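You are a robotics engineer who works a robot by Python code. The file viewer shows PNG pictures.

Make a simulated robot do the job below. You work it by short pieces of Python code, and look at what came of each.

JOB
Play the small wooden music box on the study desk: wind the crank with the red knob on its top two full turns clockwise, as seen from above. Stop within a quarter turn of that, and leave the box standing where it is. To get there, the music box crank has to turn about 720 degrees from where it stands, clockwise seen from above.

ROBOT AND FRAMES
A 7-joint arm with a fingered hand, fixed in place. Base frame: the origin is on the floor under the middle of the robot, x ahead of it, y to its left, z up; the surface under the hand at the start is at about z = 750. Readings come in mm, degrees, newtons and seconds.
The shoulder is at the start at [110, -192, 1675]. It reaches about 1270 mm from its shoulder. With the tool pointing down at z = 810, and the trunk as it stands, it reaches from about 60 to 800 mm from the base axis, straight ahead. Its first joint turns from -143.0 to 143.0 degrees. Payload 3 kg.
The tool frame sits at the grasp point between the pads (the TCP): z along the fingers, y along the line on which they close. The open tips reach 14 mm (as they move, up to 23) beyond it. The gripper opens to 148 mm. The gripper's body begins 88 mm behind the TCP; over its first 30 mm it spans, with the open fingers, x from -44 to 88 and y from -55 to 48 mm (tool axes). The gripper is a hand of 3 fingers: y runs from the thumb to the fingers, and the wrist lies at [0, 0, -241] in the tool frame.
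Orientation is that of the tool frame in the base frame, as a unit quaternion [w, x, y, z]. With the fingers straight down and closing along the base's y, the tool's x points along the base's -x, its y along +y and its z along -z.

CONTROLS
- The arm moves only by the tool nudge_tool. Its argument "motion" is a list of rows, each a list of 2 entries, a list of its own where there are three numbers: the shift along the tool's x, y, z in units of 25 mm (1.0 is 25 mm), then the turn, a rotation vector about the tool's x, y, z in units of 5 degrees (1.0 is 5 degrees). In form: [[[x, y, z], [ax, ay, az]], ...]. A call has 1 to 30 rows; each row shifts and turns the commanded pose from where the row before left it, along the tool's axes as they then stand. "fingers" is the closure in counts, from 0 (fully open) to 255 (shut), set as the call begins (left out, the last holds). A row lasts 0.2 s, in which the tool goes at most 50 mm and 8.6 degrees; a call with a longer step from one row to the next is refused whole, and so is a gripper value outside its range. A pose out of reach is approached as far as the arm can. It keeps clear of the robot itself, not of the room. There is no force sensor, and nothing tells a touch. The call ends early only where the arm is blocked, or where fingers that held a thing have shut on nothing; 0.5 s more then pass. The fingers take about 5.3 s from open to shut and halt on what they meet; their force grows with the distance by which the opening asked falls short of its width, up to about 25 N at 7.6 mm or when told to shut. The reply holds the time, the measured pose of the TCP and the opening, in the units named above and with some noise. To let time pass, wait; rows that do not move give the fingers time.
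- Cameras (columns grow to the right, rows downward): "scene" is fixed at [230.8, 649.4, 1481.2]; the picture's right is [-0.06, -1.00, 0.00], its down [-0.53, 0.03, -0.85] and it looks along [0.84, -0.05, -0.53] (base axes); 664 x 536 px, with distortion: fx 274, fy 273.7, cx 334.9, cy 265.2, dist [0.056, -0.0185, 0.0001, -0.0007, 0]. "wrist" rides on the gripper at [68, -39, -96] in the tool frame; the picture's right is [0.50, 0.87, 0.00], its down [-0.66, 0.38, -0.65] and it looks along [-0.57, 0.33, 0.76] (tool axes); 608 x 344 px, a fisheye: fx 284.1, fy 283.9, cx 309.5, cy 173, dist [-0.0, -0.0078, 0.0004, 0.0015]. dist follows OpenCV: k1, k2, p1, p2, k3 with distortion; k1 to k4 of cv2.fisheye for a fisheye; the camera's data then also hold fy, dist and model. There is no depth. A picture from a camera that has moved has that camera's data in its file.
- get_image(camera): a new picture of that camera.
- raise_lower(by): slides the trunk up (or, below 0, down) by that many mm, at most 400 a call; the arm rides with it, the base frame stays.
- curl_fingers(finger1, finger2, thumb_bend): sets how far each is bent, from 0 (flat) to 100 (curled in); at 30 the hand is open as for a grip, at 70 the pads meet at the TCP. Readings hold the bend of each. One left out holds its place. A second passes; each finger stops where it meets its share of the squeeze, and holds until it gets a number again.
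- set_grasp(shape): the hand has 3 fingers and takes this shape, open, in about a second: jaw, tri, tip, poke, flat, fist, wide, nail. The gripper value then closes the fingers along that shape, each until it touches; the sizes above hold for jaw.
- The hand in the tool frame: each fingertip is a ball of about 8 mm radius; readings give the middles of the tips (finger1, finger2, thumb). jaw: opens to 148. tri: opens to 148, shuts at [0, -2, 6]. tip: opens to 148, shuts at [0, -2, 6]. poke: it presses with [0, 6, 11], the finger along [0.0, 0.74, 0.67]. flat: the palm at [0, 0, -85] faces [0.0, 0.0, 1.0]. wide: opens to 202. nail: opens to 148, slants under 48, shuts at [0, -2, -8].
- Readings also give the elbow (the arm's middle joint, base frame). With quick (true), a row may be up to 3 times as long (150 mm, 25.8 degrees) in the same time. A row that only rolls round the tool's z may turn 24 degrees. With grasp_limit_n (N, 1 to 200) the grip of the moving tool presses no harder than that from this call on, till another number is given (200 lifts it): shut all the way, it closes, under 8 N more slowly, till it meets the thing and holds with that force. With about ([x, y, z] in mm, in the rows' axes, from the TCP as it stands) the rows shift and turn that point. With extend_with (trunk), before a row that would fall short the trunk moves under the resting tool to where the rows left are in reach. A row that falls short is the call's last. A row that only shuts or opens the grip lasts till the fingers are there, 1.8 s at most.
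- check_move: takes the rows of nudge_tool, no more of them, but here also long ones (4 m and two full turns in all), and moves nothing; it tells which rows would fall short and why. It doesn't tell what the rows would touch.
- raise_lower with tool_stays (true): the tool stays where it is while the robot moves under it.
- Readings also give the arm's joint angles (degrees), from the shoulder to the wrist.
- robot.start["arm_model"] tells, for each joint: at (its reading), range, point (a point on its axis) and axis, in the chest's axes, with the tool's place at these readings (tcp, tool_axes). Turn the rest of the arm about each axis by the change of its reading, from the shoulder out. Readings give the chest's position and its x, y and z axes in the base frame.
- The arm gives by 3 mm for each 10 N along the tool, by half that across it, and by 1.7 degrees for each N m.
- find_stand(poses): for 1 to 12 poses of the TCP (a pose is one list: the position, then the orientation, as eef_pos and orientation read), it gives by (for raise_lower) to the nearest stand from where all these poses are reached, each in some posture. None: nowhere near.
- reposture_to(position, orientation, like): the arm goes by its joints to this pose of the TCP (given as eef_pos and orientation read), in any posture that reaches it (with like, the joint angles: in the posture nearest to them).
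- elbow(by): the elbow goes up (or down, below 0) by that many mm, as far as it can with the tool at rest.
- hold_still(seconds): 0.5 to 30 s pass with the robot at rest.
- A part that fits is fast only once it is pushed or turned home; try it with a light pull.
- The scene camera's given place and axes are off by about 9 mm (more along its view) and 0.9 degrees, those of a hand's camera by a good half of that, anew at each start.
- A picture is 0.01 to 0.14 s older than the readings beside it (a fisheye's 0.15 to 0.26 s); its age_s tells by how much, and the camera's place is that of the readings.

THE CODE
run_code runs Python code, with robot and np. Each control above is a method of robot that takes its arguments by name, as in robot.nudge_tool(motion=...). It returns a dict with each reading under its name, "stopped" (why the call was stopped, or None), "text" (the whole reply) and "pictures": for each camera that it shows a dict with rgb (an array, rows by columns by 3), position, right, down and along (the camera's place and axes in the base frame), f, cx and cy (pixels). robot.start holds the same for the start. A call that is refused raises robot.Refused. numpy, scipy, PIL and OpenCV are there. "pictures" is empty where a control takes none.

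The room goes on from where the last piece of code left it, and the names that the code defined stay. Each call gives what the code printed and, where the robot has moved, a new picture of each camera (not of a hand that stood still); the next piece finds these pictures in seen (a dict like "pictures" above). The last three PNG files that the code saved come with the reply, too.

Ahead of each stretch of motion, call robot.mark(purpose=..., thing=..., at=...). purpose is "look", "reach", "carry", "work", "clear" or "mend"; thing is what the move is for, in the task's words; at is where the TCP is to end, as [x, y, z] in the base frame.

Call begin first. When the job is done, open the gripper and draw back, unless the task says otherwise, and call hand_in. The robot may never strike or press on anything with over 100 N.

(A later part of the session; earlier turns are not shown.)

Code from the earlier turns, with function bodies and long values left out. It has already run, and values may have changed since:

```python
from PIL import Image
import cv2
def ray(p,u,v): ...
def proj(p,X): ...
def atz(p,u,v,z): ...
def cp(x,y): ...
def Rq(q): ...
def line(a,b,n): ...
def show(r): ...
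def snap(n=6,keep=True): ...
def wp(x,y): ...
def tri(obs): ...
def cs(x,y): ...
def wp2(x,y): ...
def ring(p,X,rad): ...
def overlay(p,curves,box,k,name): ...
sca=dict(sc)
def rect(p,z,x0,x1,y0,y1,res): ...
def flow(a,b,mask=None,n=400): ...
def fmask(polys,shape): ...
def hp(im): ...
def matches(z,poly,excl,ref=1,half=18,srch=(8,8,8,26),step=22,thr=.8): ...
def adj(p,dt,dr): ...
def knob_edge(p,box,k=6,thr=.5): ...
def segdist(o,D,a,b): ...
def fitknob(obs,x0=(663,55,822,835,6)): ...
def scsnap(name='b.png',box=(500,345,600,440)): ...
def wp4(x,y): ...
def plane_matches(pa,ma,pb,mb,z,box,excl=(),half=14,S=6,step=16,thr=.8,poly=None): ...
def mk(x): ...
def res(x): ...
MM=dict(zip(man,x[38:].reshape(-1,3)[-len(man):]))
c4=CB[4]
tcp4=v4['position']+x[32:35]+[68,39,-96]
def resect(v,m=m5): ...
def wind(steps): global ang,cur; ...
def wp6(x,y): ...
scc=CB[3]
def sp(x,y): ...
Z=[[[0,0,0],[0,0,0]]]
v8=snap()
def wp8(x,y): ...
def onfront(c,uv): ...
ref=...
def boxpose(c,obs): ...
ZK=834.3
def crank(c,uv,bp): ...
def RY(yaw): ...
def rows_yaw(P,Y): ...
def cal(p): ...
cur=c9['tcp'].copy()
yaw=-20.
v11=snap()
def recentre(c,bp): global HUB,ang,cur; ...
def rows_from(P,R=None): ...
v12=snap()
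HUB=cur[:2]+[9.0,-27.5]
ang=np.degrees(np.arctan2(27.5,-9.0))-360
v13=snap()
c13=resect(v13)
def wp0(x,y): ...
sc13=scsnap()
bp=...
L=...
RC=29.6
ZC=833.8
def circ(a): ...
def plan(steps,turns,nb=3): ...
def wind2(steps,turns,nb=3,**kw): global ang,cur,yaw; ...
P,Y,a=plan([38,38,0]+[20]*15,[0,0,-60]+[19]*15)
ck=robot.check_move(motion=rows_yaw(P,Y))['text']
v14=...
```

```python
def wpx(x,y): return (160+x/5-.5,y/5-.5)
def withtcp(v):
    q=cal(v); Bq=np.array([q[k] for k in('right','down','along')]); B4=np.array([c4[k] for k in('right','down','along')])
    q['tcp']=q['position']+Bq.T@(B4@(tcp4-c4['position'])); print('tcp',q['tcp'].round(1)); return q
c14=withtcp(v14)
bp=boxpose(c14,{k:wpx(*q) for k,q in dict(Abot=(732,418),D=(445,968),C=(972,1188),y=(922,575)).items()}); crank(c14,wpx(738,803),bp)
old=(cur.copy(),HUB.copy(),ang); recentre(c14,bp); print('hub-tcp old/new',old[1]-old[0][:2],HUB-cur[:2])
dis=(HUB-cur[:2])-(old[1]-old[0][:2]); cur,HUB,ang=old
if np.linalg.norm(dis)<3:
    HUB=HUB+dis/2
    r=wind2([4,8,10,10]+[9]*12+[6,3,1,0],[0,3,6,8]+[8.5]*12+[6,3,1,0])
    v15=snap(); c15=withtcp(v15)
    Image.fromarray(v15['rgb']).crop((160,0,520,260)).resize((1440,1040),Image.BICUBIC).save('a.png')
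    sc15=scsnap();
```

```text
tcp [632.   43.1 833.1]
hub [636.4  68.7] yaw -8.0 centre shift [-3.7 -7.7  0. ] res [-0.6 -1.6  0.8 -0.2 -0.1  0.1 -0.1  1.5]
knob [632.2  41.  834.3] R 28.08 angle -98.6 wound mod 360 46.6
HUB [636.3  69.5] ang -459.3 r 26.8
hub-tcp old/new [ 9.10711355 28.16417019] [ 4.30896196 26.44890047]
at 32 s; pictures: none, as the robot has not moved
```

```python
r=robot.hold_still(seconds=0.5); show(r)
v14=snap(); c14=withtcp(v14)
im=(np.clip(v14['rgb']/255.,0,1)**.7*255).astype(np.uint8)
Image.fromarray(im).crop((220,60,440,250)).resize((1320,1140),Image.BICUBIC).save('a.png')
sc14=scsnap()
def sctrack(a,b):
    out=[]
    for n,q,z in [('C',(248,552),801),('B',(556,758),800),('Bbot',(482,850),752.9)]:
        A,B=[cv2.resize(cv2.cvtColor(i[345:440,500:600],cv2.COLOR_RGB2GRAY),None,fx=10,fy=10,interpolation=cv2.INTER_CUBIC) for i in (a,b)]
        c=cv2.matchTemplate(B[q[1]-80:q[1]+80,q[0]-80:q[0]+80],A[q[1]-45:q[1]+45,q[0]-45:q[0]+45],cv2.TM_CCOEFF_NORMED); i,j=np.unravel_index(c.argmax(),c.shape)
        print(n,j-35,i-35,c.max().round(2),(atz(scc,*sp(q[0]+j-35,q[1]+i-35),z)-atz(scc,*sp(*q),z)).round(1))
sctrack(sc13,sc14)
print('knob',atz(scc,*sp(742,468),ZK),'earlier',atz(scc,*sp(645,492),ZK),'vs (626.4,72)')
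print('hub',atz(scc,*sp(552,517),801.8),'start',atz(scc,*cp(620,425),801.8))
```

```text
{'stopped': None, 'time_s': 32.5, 'eef_pos': [630.9, 41.7, 834.5], 'orientation': [-0.002, -0.342, 0.94, 0.002], 'width': 14.3, 'bend': [67.0, 68.0, 66.0], 'fingertips': [[12.7, 6.2, 5.0], [-10.5, 6.7, 4.5], [-0.3, -14.2, 5.0]], 'joint angles': [5.2, 5.1, -25.0, 19.1, -47.9, -32.1, -124.7]}
tcp [631.9  43.1 833.1]
C 1 2 1.0 [-0.5  0.1  0. ]
B -3 6 0.99 [-1.4  1.7  0. ]
Bbot -3 6 1.0 [-1.4  1.7  0. ]
knob [632.61428001  39.20880216 834.3       ] earlier [627.10184884  67.57894902 834.3       ] vs (626.4,72)
hub [641.58585814  66.79543847 801.8       ] start [645.31395502  73.1597068  801.8       ]
at 32 s; pictures: scene, wrist, a.png, b.png
```

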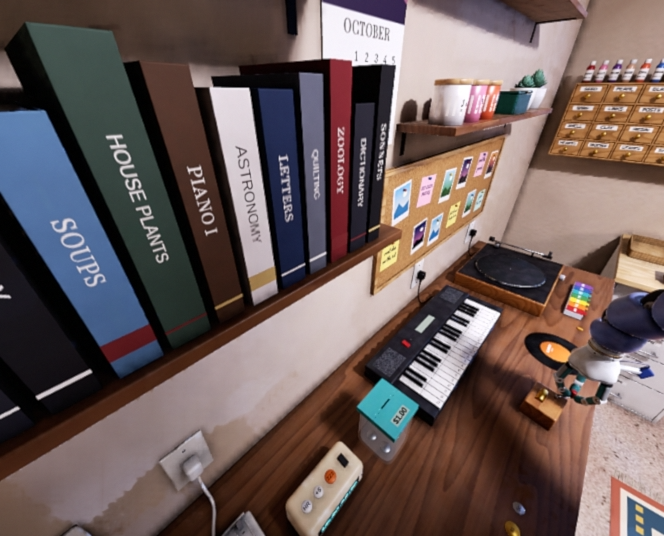

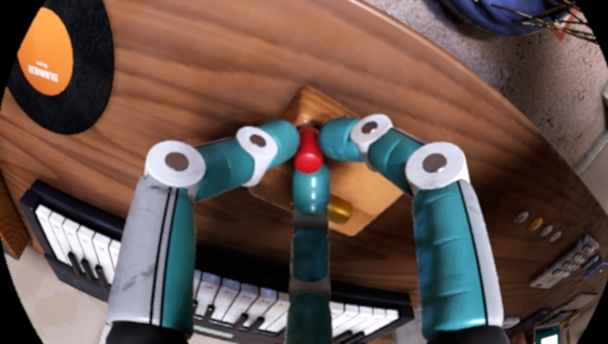

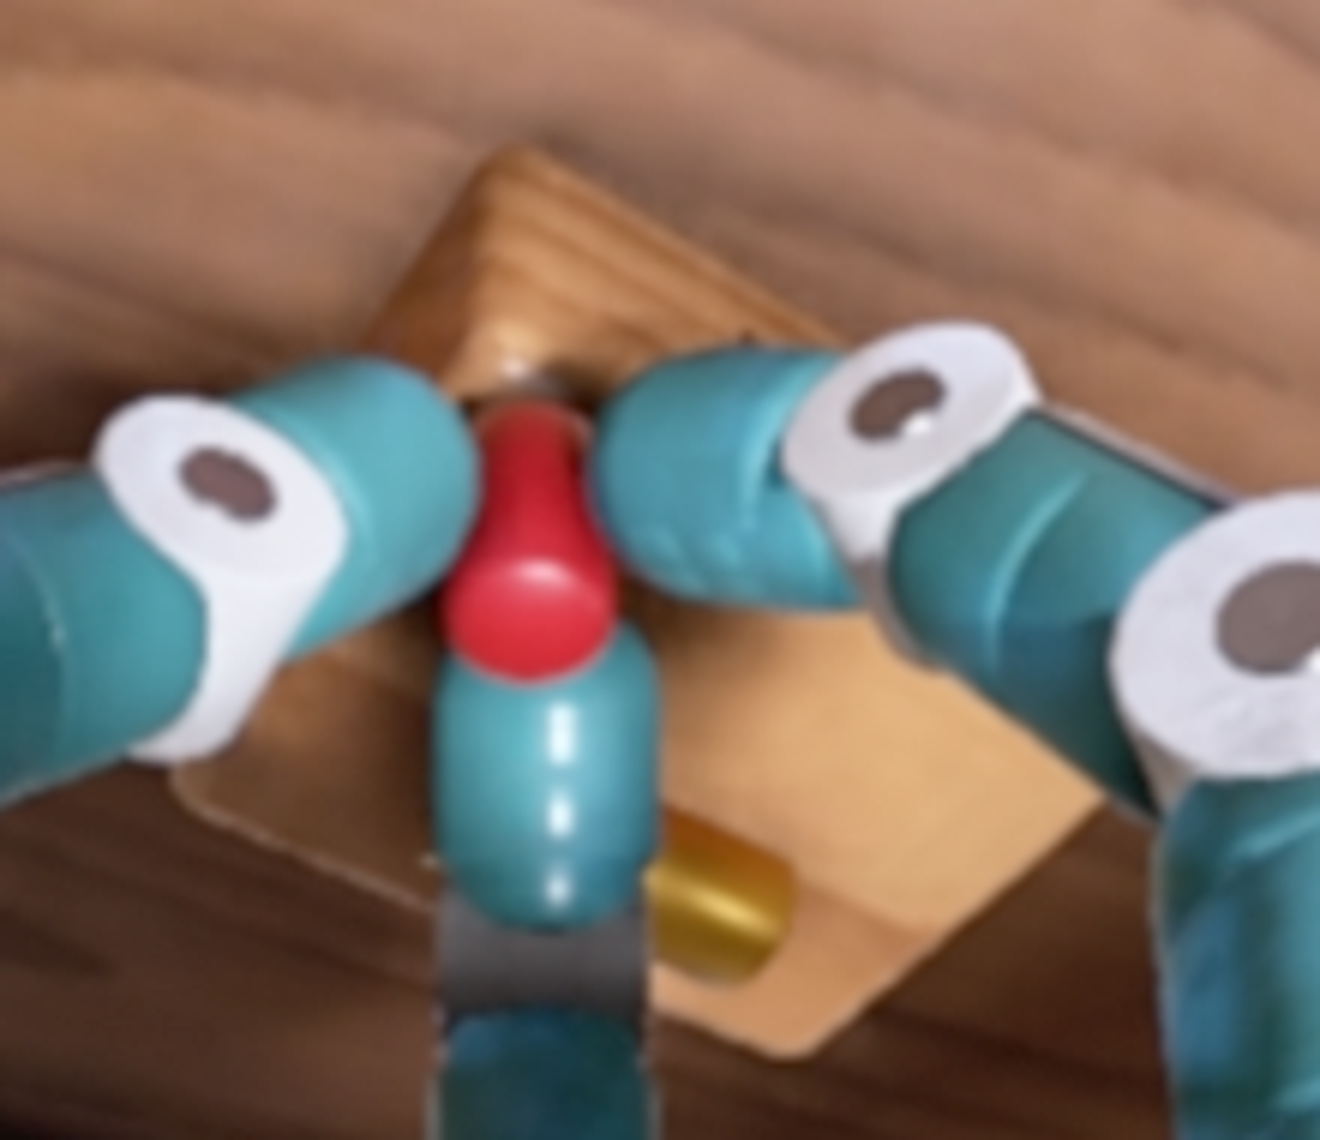

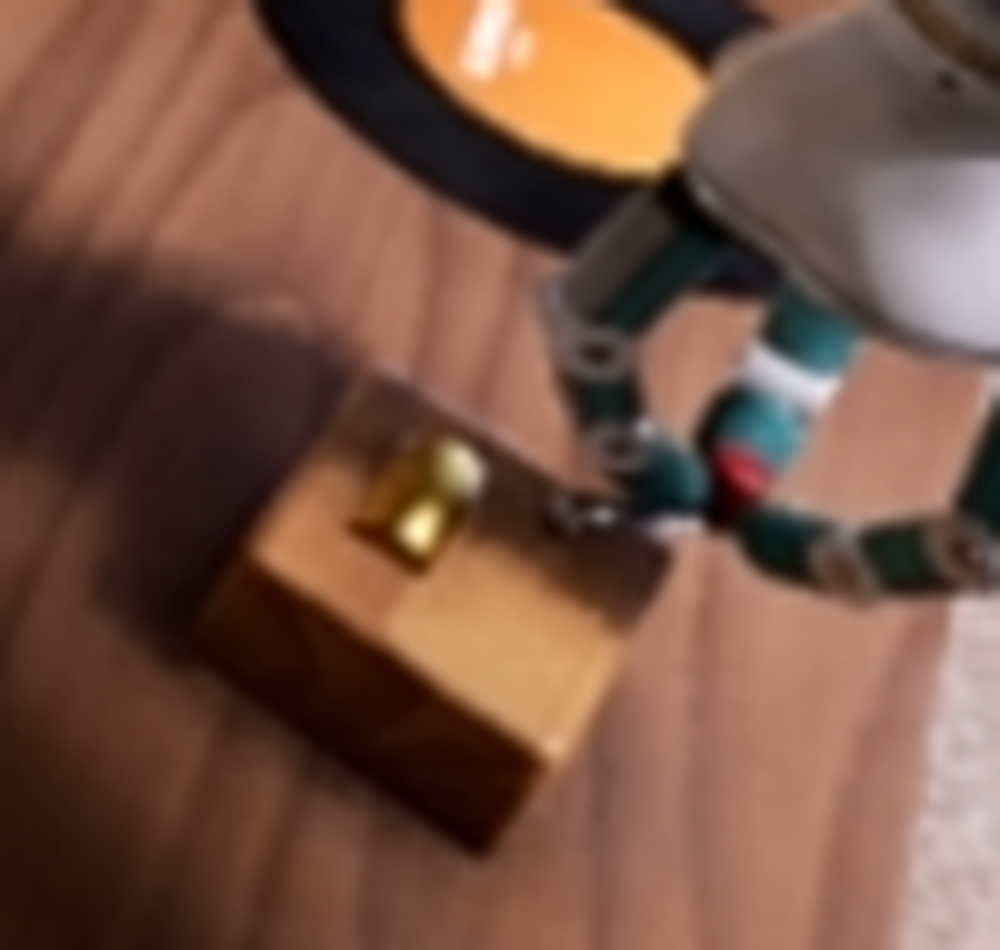

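```python
def wpy(x,y): return (220+x/6-.5,60+y/6-.5)
bp=boxpose(c14,{k:wpy(*q) for k,q in dict(Abot=(520,135),D=(165,803),C=(795,1067),drumcorner=(795,865),y=(742,335)).items()}); crank(c14,wpy(529,603),bp)
recentre(c14,bp); print(HUB-cur[:2],cur)
```

```text
hub [636.9  68.8] yaw -8.8 centre shift [-2.8 -7.6  0. ] res [-1.1 -0.3  0.9 -0.8 -0.3  0.4  0.2 -0.4  0.1  1.3]
knob [631.8  41.  834.3] R 28.18 angle -100.4 wound mod 360 47.7
HUB [636.9  69.6] ang -460.7 r 26.9
[ 4.98740201 26.43675935] [631.93964131  43.14023902 833.13512656]
at 32 s; pictures: none, as the robot has not moved
```

```python
HUB=cur[:2]+[6.0,27.7]; ang=np.degrees(np.arctan2(-27.7,-6.0))-360; ZC=833.4
r=wind2([4,8,10,10]+[9]*13+[6,3,1,0],[0,1,4,7]+[8.5]*13+[6,3,1,0])
v15=snap(); c15=withtcp(v15)
Image.fromarray((np.clip(v15['rgb']/255.,0,1)**.8*255).astype(np.uint8)).crop((160,0,520,260)).resize((1440,1040),Image.BICUBIC).save('a.png')
sc15=scsnap(); sctrack(sc14,sc15)
```

```text
{'stopped': None, 'time_s': 37.3, 'eef_pos': [632.6, 98.8, 834.4], 'orientation': [0.0, 0.722, 0.692, -0.001], 'width': 14.8, 'bend': [67.0, 68.0, 66.0], 'fingertips': [[12.5, 5.8, 4.7], [-11.3, 8.0, 4.5], [-0.2, -12.1, 5.3]], 'joint angles': [9.6, 6.0, -28.4, 15.3, -52.9, -30.4, 16.5]}
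aim [633.4 100.1 833.4] -621.2218298148478 -92.5
tcp [634.3  98.7 833.8]
C 1 -3 0.97 [ 0.8 -0.8  0. ]
B 0 1 1.0 [-0.2  0.2  0. ]
Bbot 1 0 1.0 [-0.  -0.2  0. ]
at 37 s; pictures: scene, wrist, a.png, b.png
```

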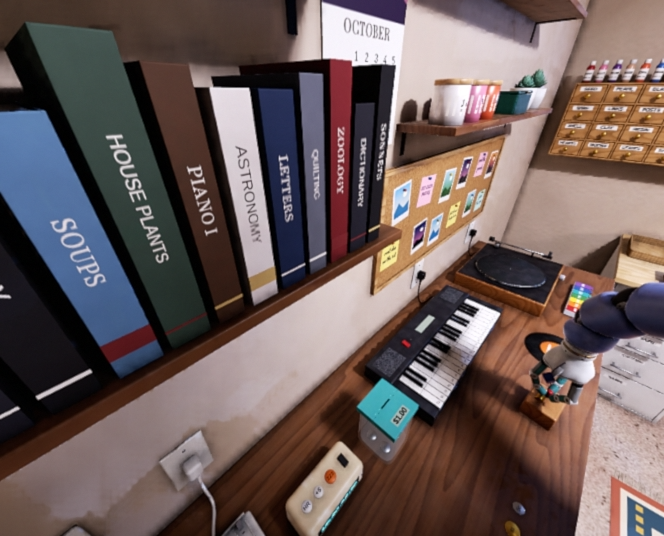

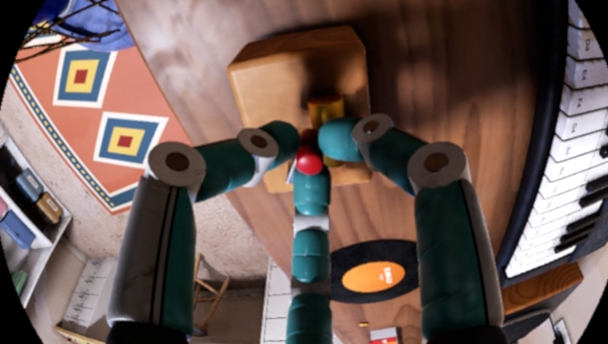

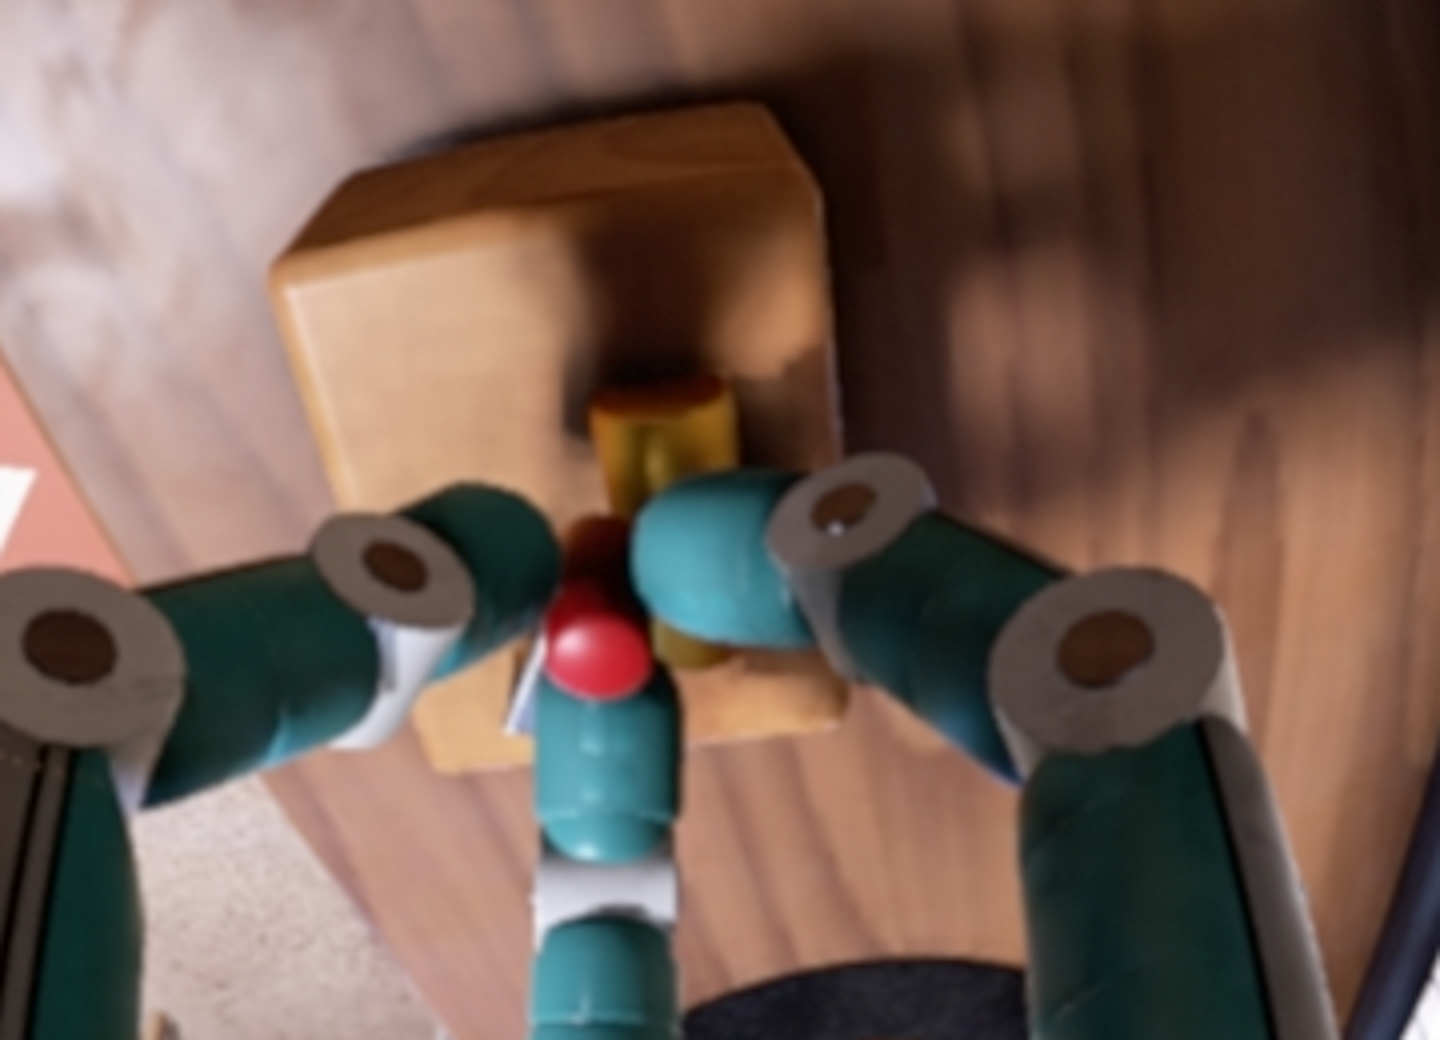

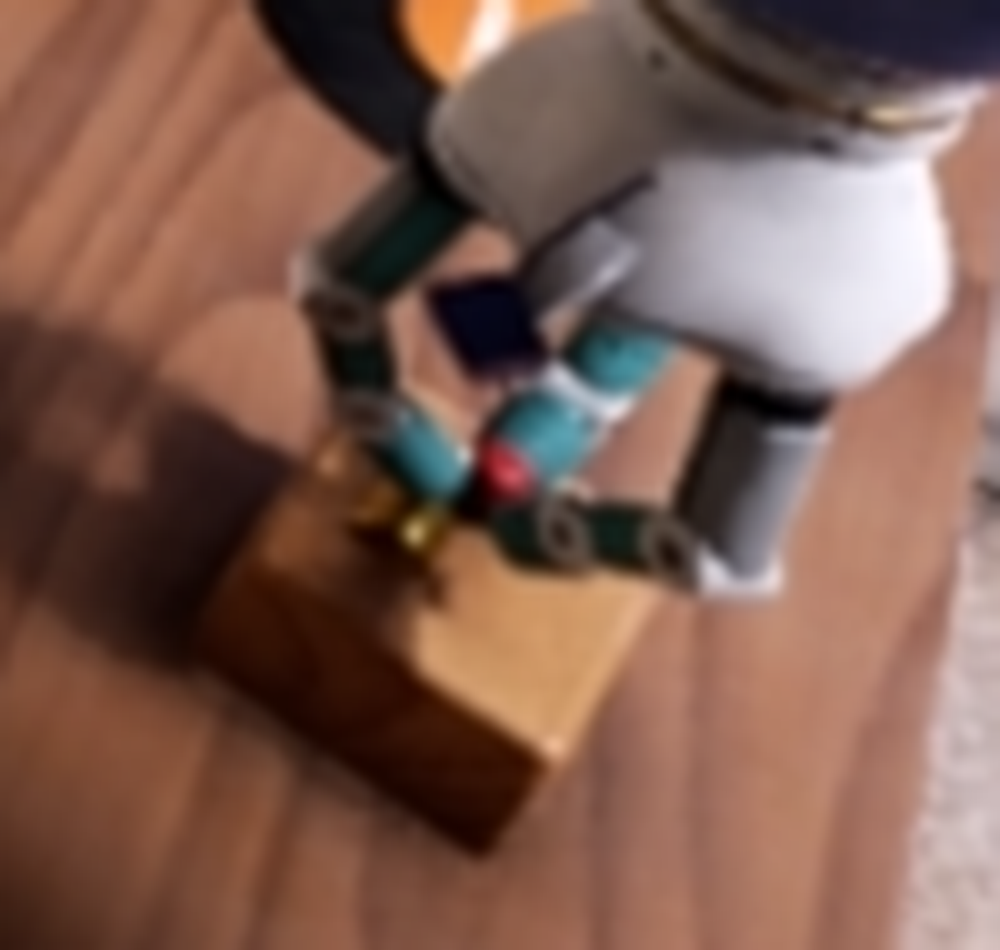

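```python
def wpz(x,y): return (160+x/4-.5,y/4-.5)
bp=boxpose(c15,{k:wpz(*q) for k,q in dict(B=(266,268),C=(820,185),D=(852,720),A=(432,780),Bbot=(350,172)).items()}); crank(c15,wpz(598,647),bp)
r=wind2([4,8,10]+[9.3]*13+[6,3,1,0],[3,7,8.5]+[8.3]*13+[5,2.5,1,0])
v16=snap(); c16=withtcp(v16)
Image.fromarray((np.clip(v16['rgb']/255.,0,1)**.8*255).astype(np.uint8)).crop((100,40,460,300)).resize((1440,1040),Image.BICUBIC).save('a.png')
sc16=scsnap(); sctrack(sc14,sc16)
```

```text
hub [638.8  71.9] yaw -7.8 centre shift [-1.3 -4.5  0. ] res [-0.  -0.3  0.7 -3.4 -0.2  4.   0.1  0.8 -0.6  0.6]
knob [633.8  99.4 834.3] R 27.94 angle 100.2 wound mod 360 208.0
{'stopped': None, 'time_s': 42.4, 'eef_pos': [654.4, 46.8, 833.7], 'orientation': [0.0, 0.917, -0.4, 0.001], 'width': 14.0, 'bend': [67.0, 67.0, 66.0], 'fingertips': [[12.1, 5.5, 5.1], [-11.5, 7.0, 4.4], [-0.2, -12.1, 5.3]], 'joint angles': [9.5, 6.1, -25.8, 16.9, -48.4, -31.2, 145.1]}
aim [655.3  46.9 833.4] -774.1218298148472 -227.40000000000012
tcp [654.5  48.2 832.7]
C 1 0 1.0 [-0.  -0.3  0. ]
B 1 0 1.0 [-0.  -0.2  0. ]
Bbot 1 0 1.0 [-0.  -0.2  0. ]
at 42 s; pictures: scene, wrist, a.png, b.png
```

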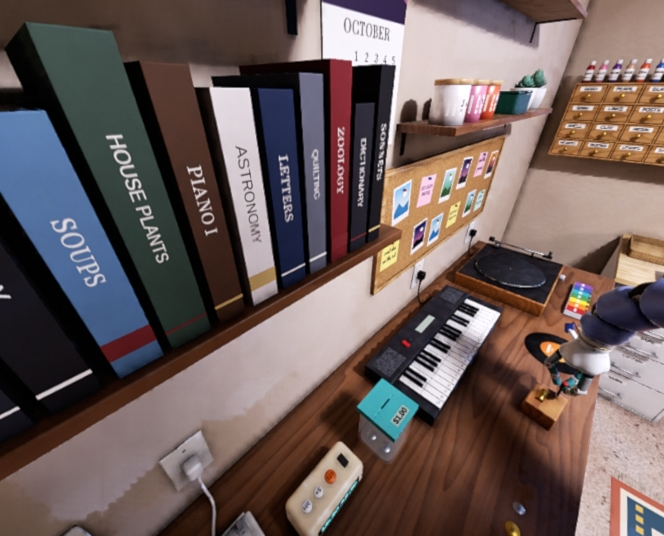

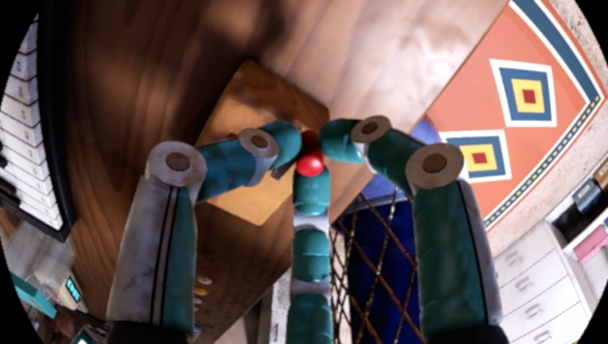

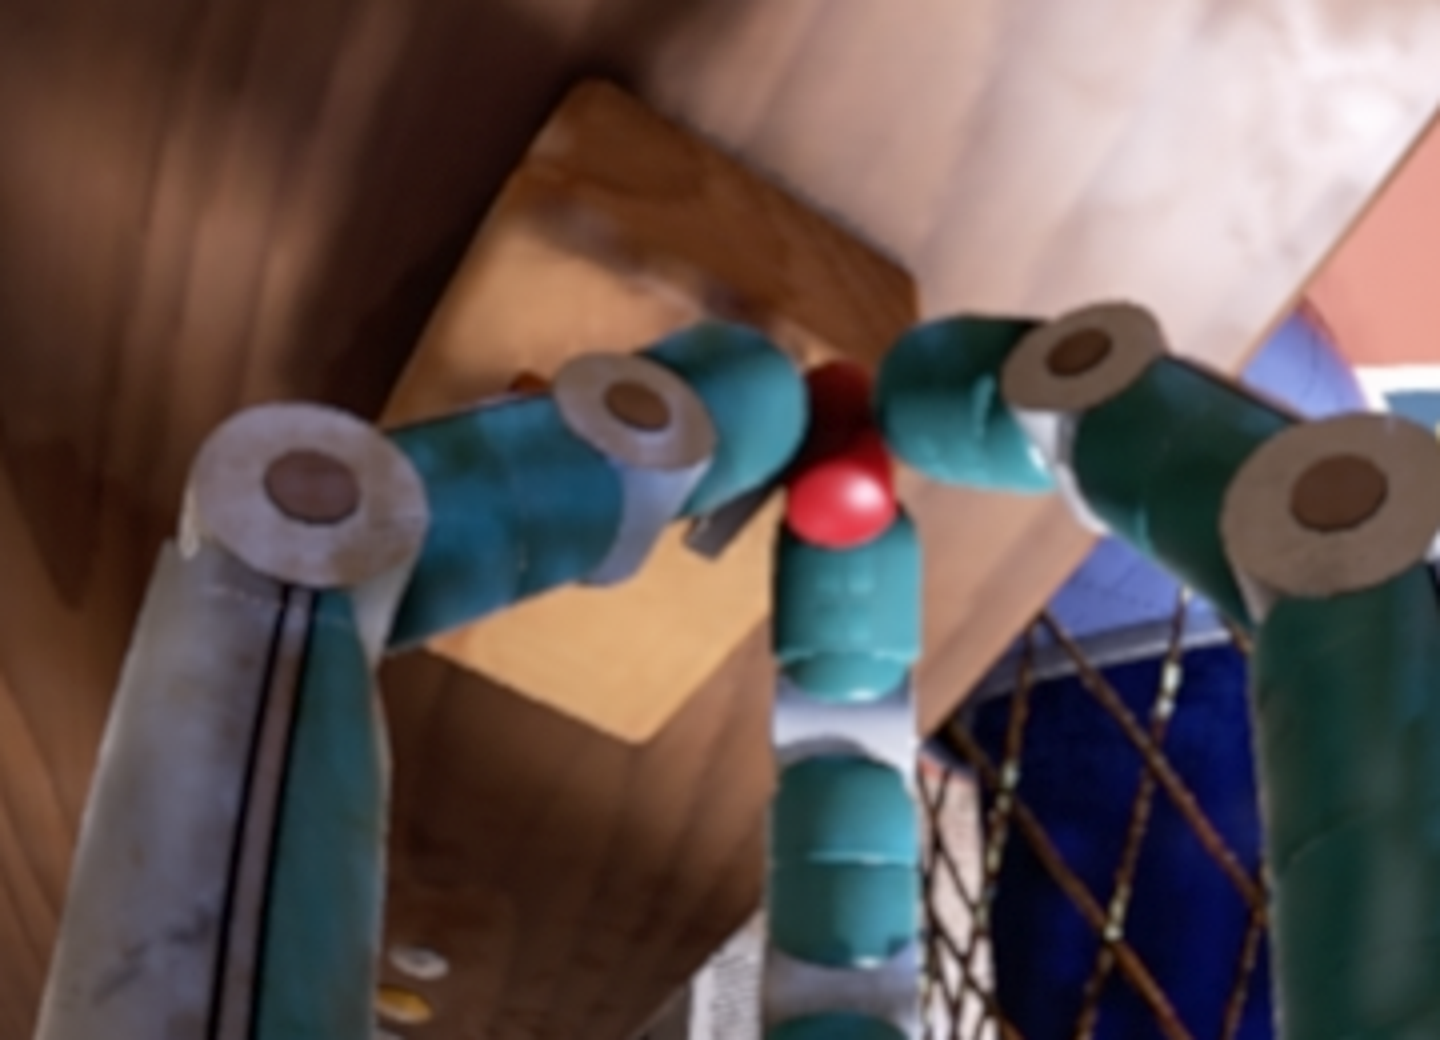

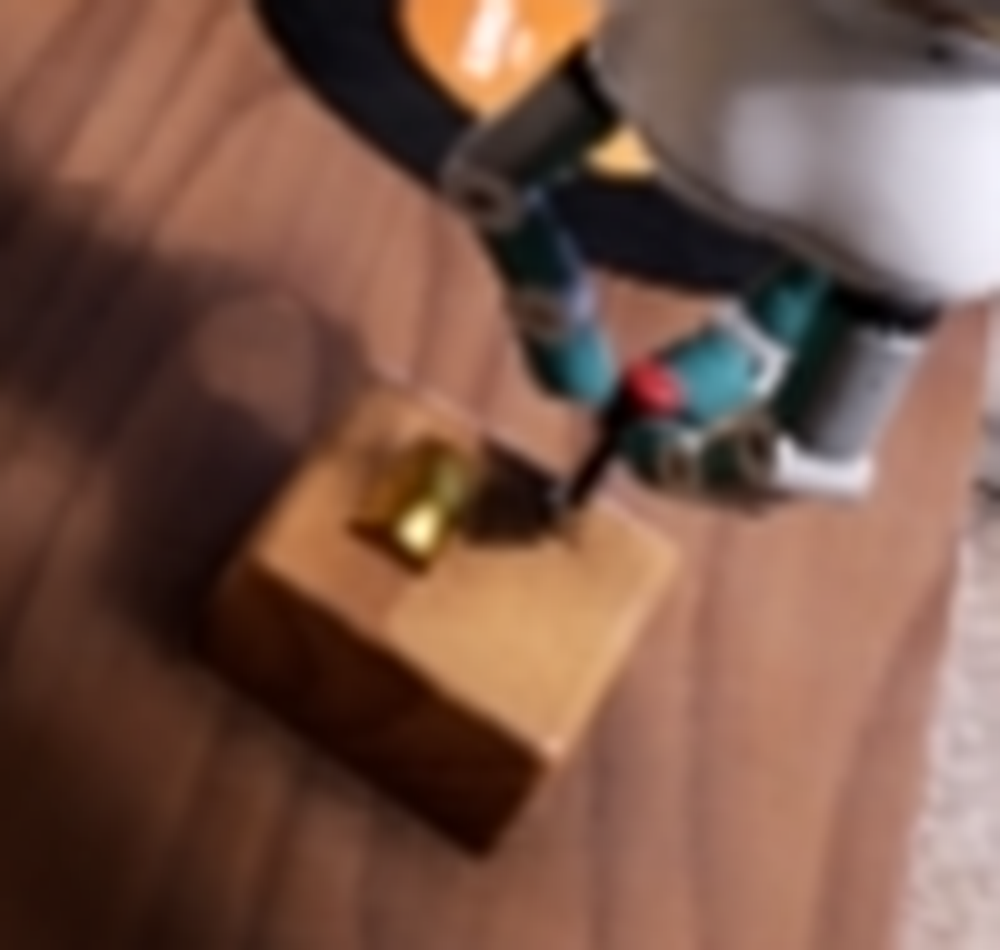

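```python
tgt=cur+[0,0,125]
rows=Z*2+rows_from(line(cur,tgt,11))
ck=robot.check_move(motion=rows)['text']; print(ck)
if ck.startswith('every row'):
    robot.mark(purpose='clear',thing='red knob of the music box crank',at=tgt.round(1).tolist())
    r=robot.nudge_tool(motion=rows,fingers=0); show(r)
    r=robot.hold_still(seconds=1.5); show(r)
    v17=snap(); c17=withtcp(v17)
    Image.fromarray((np.clip(v17['rgb']/255.,0,1)**.8*255).astype(np.uint8)).crop((200,0,380,140)).resize((1260,980),Image.BICUBIC).save('a.png')
    sc17=scsnap(); sctrack(sc14,sc17)
    Image.fromarray(np.hstack([sca['rgb'][360:440,505:580],sc17[360:440,505:580]])).resize((1500,800),Image.LANCZOS).save('b.png')
```

```text
every row is in reach
fingertips at the last pose, as now bent (base frame): [[659.0, 34.0, 953.0], [642.0, 50.0, 953.0], [665.0, 56.0, 953.0]]
{'stopped': None, 'time_s': 46.5, 'eef_pos': [655.6, 45.7, 958.1], 'orientation': [-0.001, 0.917, -0.4, 0.001], 'width': 147.5, 'bend': [30.0, 30.0, 30.0], 'fingertips': [[69.9, 39.7, 5.8], [-71.1, 41.7, 5.9], [0.3, -81.7, 6.5]], 'joint angles': [-0.9, 7.2, -27.8, 22.7, -55.9, -37.3, 137.3]}
{'stopped': None, 'time_s': 48.0, 'eef_pos': [655.4, 45.6, 957.9], 'orientation': [-0.001, 0.917, -0.4, 0.001], 'width': 147.5, 'bend': [30.0, 30.0, 30.0], 'fingertips': [[69.9, 39.7, 5.8], [-71.1, 41.7, 5.9], [0.3, -81.7, 6.5]], 'joint angles': [-0.8, 7.2, -27.8, 22.7, -55.9, -37.3, 137.4]}
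tcp [655.7  47.1 957.9]
C 0 2 1.0 [-0.5  0.3  0. ]
B 0 1 1.0 [-0.2  0.2  0. ]
Bbot 1 0 1.0 [-0.  -0.2  0. ]
at 48 s; pictures: scene, wrist, a.png, b.png
```

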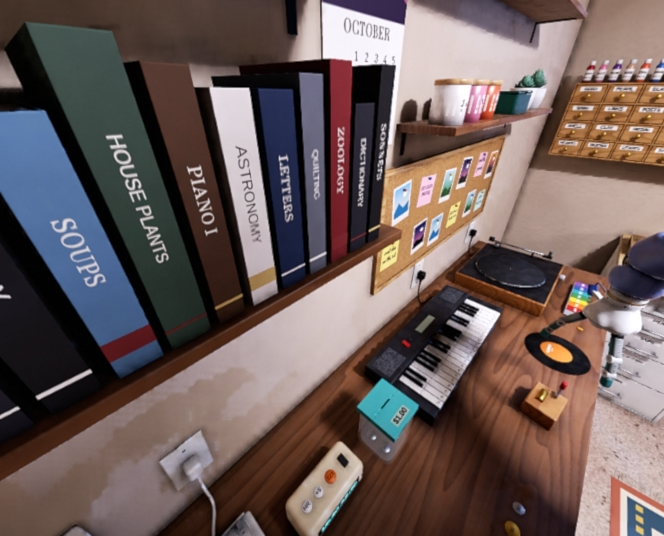

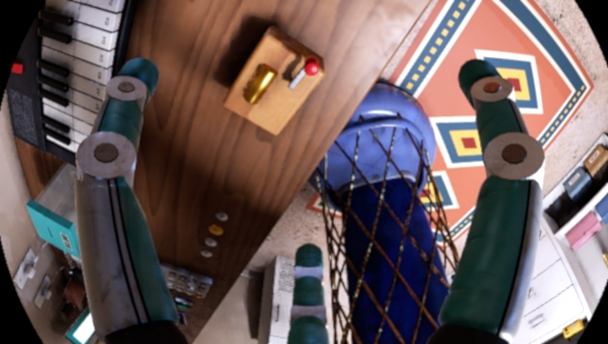

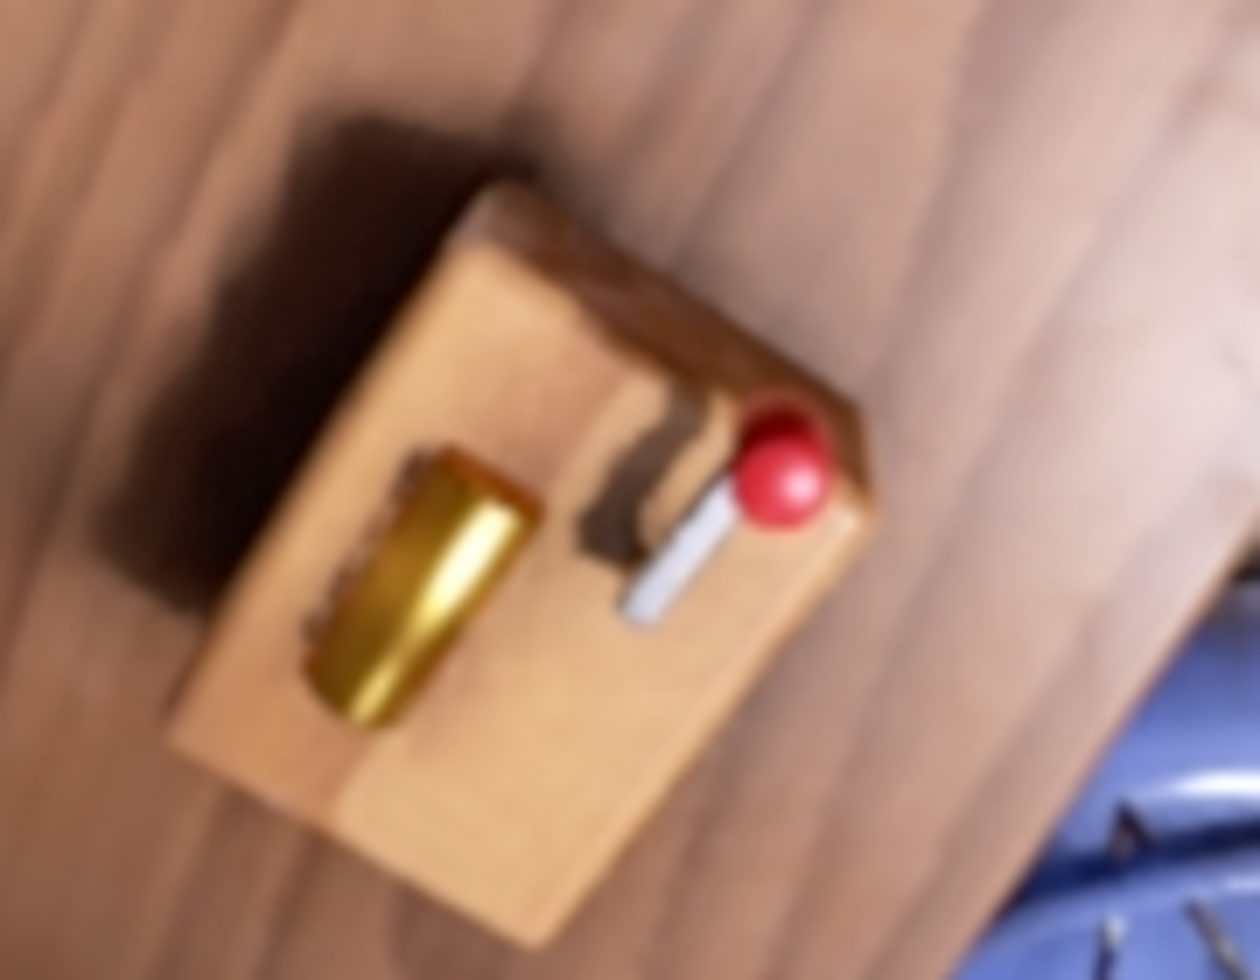

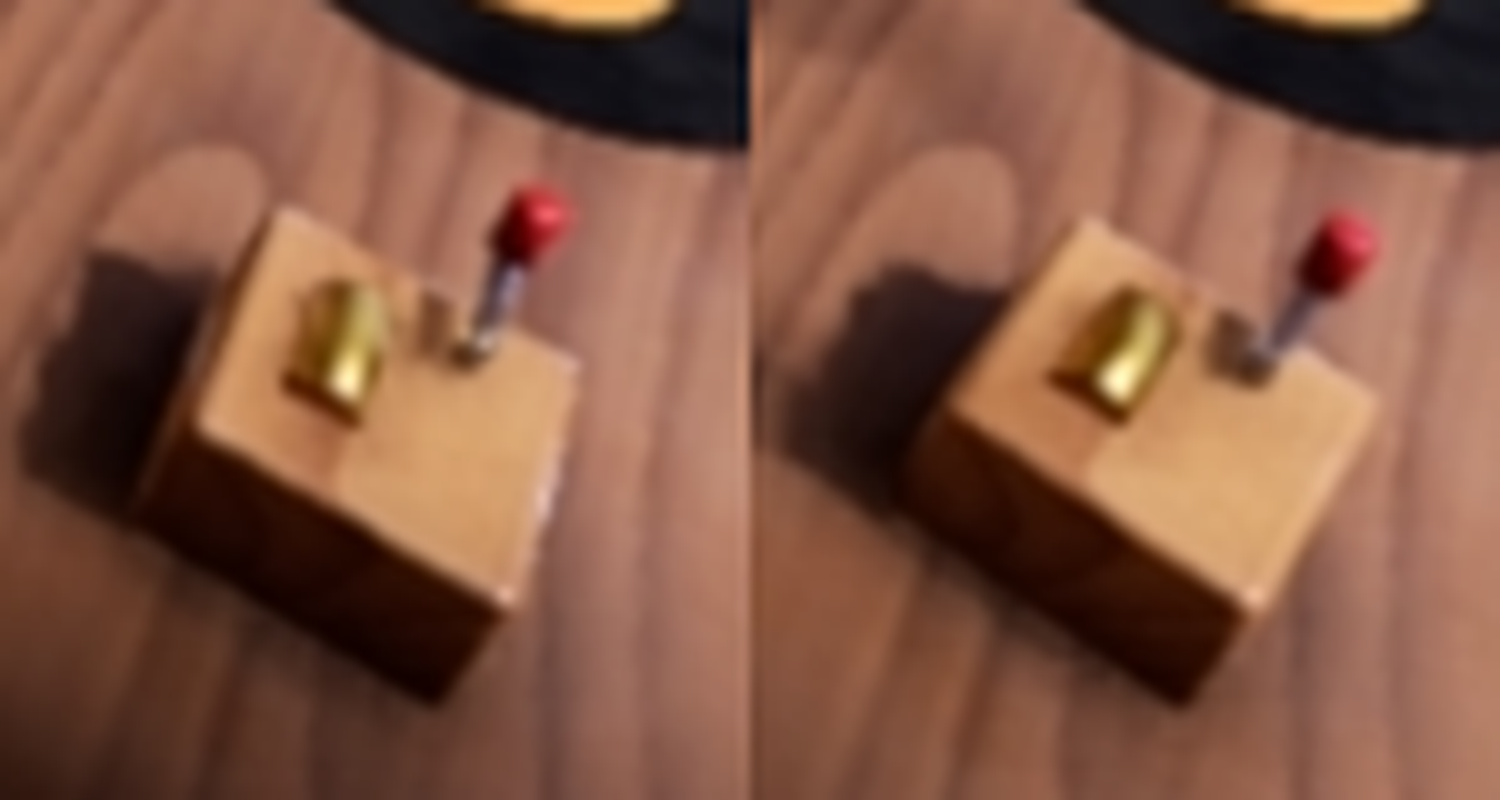

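```python
def wq(x,y): return (200+x/7-.5,y/7-.5)
bp=boxpose(c17,{k:wq(*q) for k,q in dict(A=(885,510),B=(537,955),C=(165,742),D=(465,215)).items()}); crank(c17,wq(780,482),bp)
```

```text
hub [640.7  70.6] yaw -7.0 centre shift [ 0.4 -5.8  0. ] res [ 0.8  0.3  1.  -1.  -1.4 -1.  -0.6  3.9]
knob [655.4  47.1 834.3] R 27.7 angle -58.1 wound mod 360 7.1
at 48 s; pictures: none, as the robot has not moved
```

Request:
hand_in()

```text
Handed in.
```

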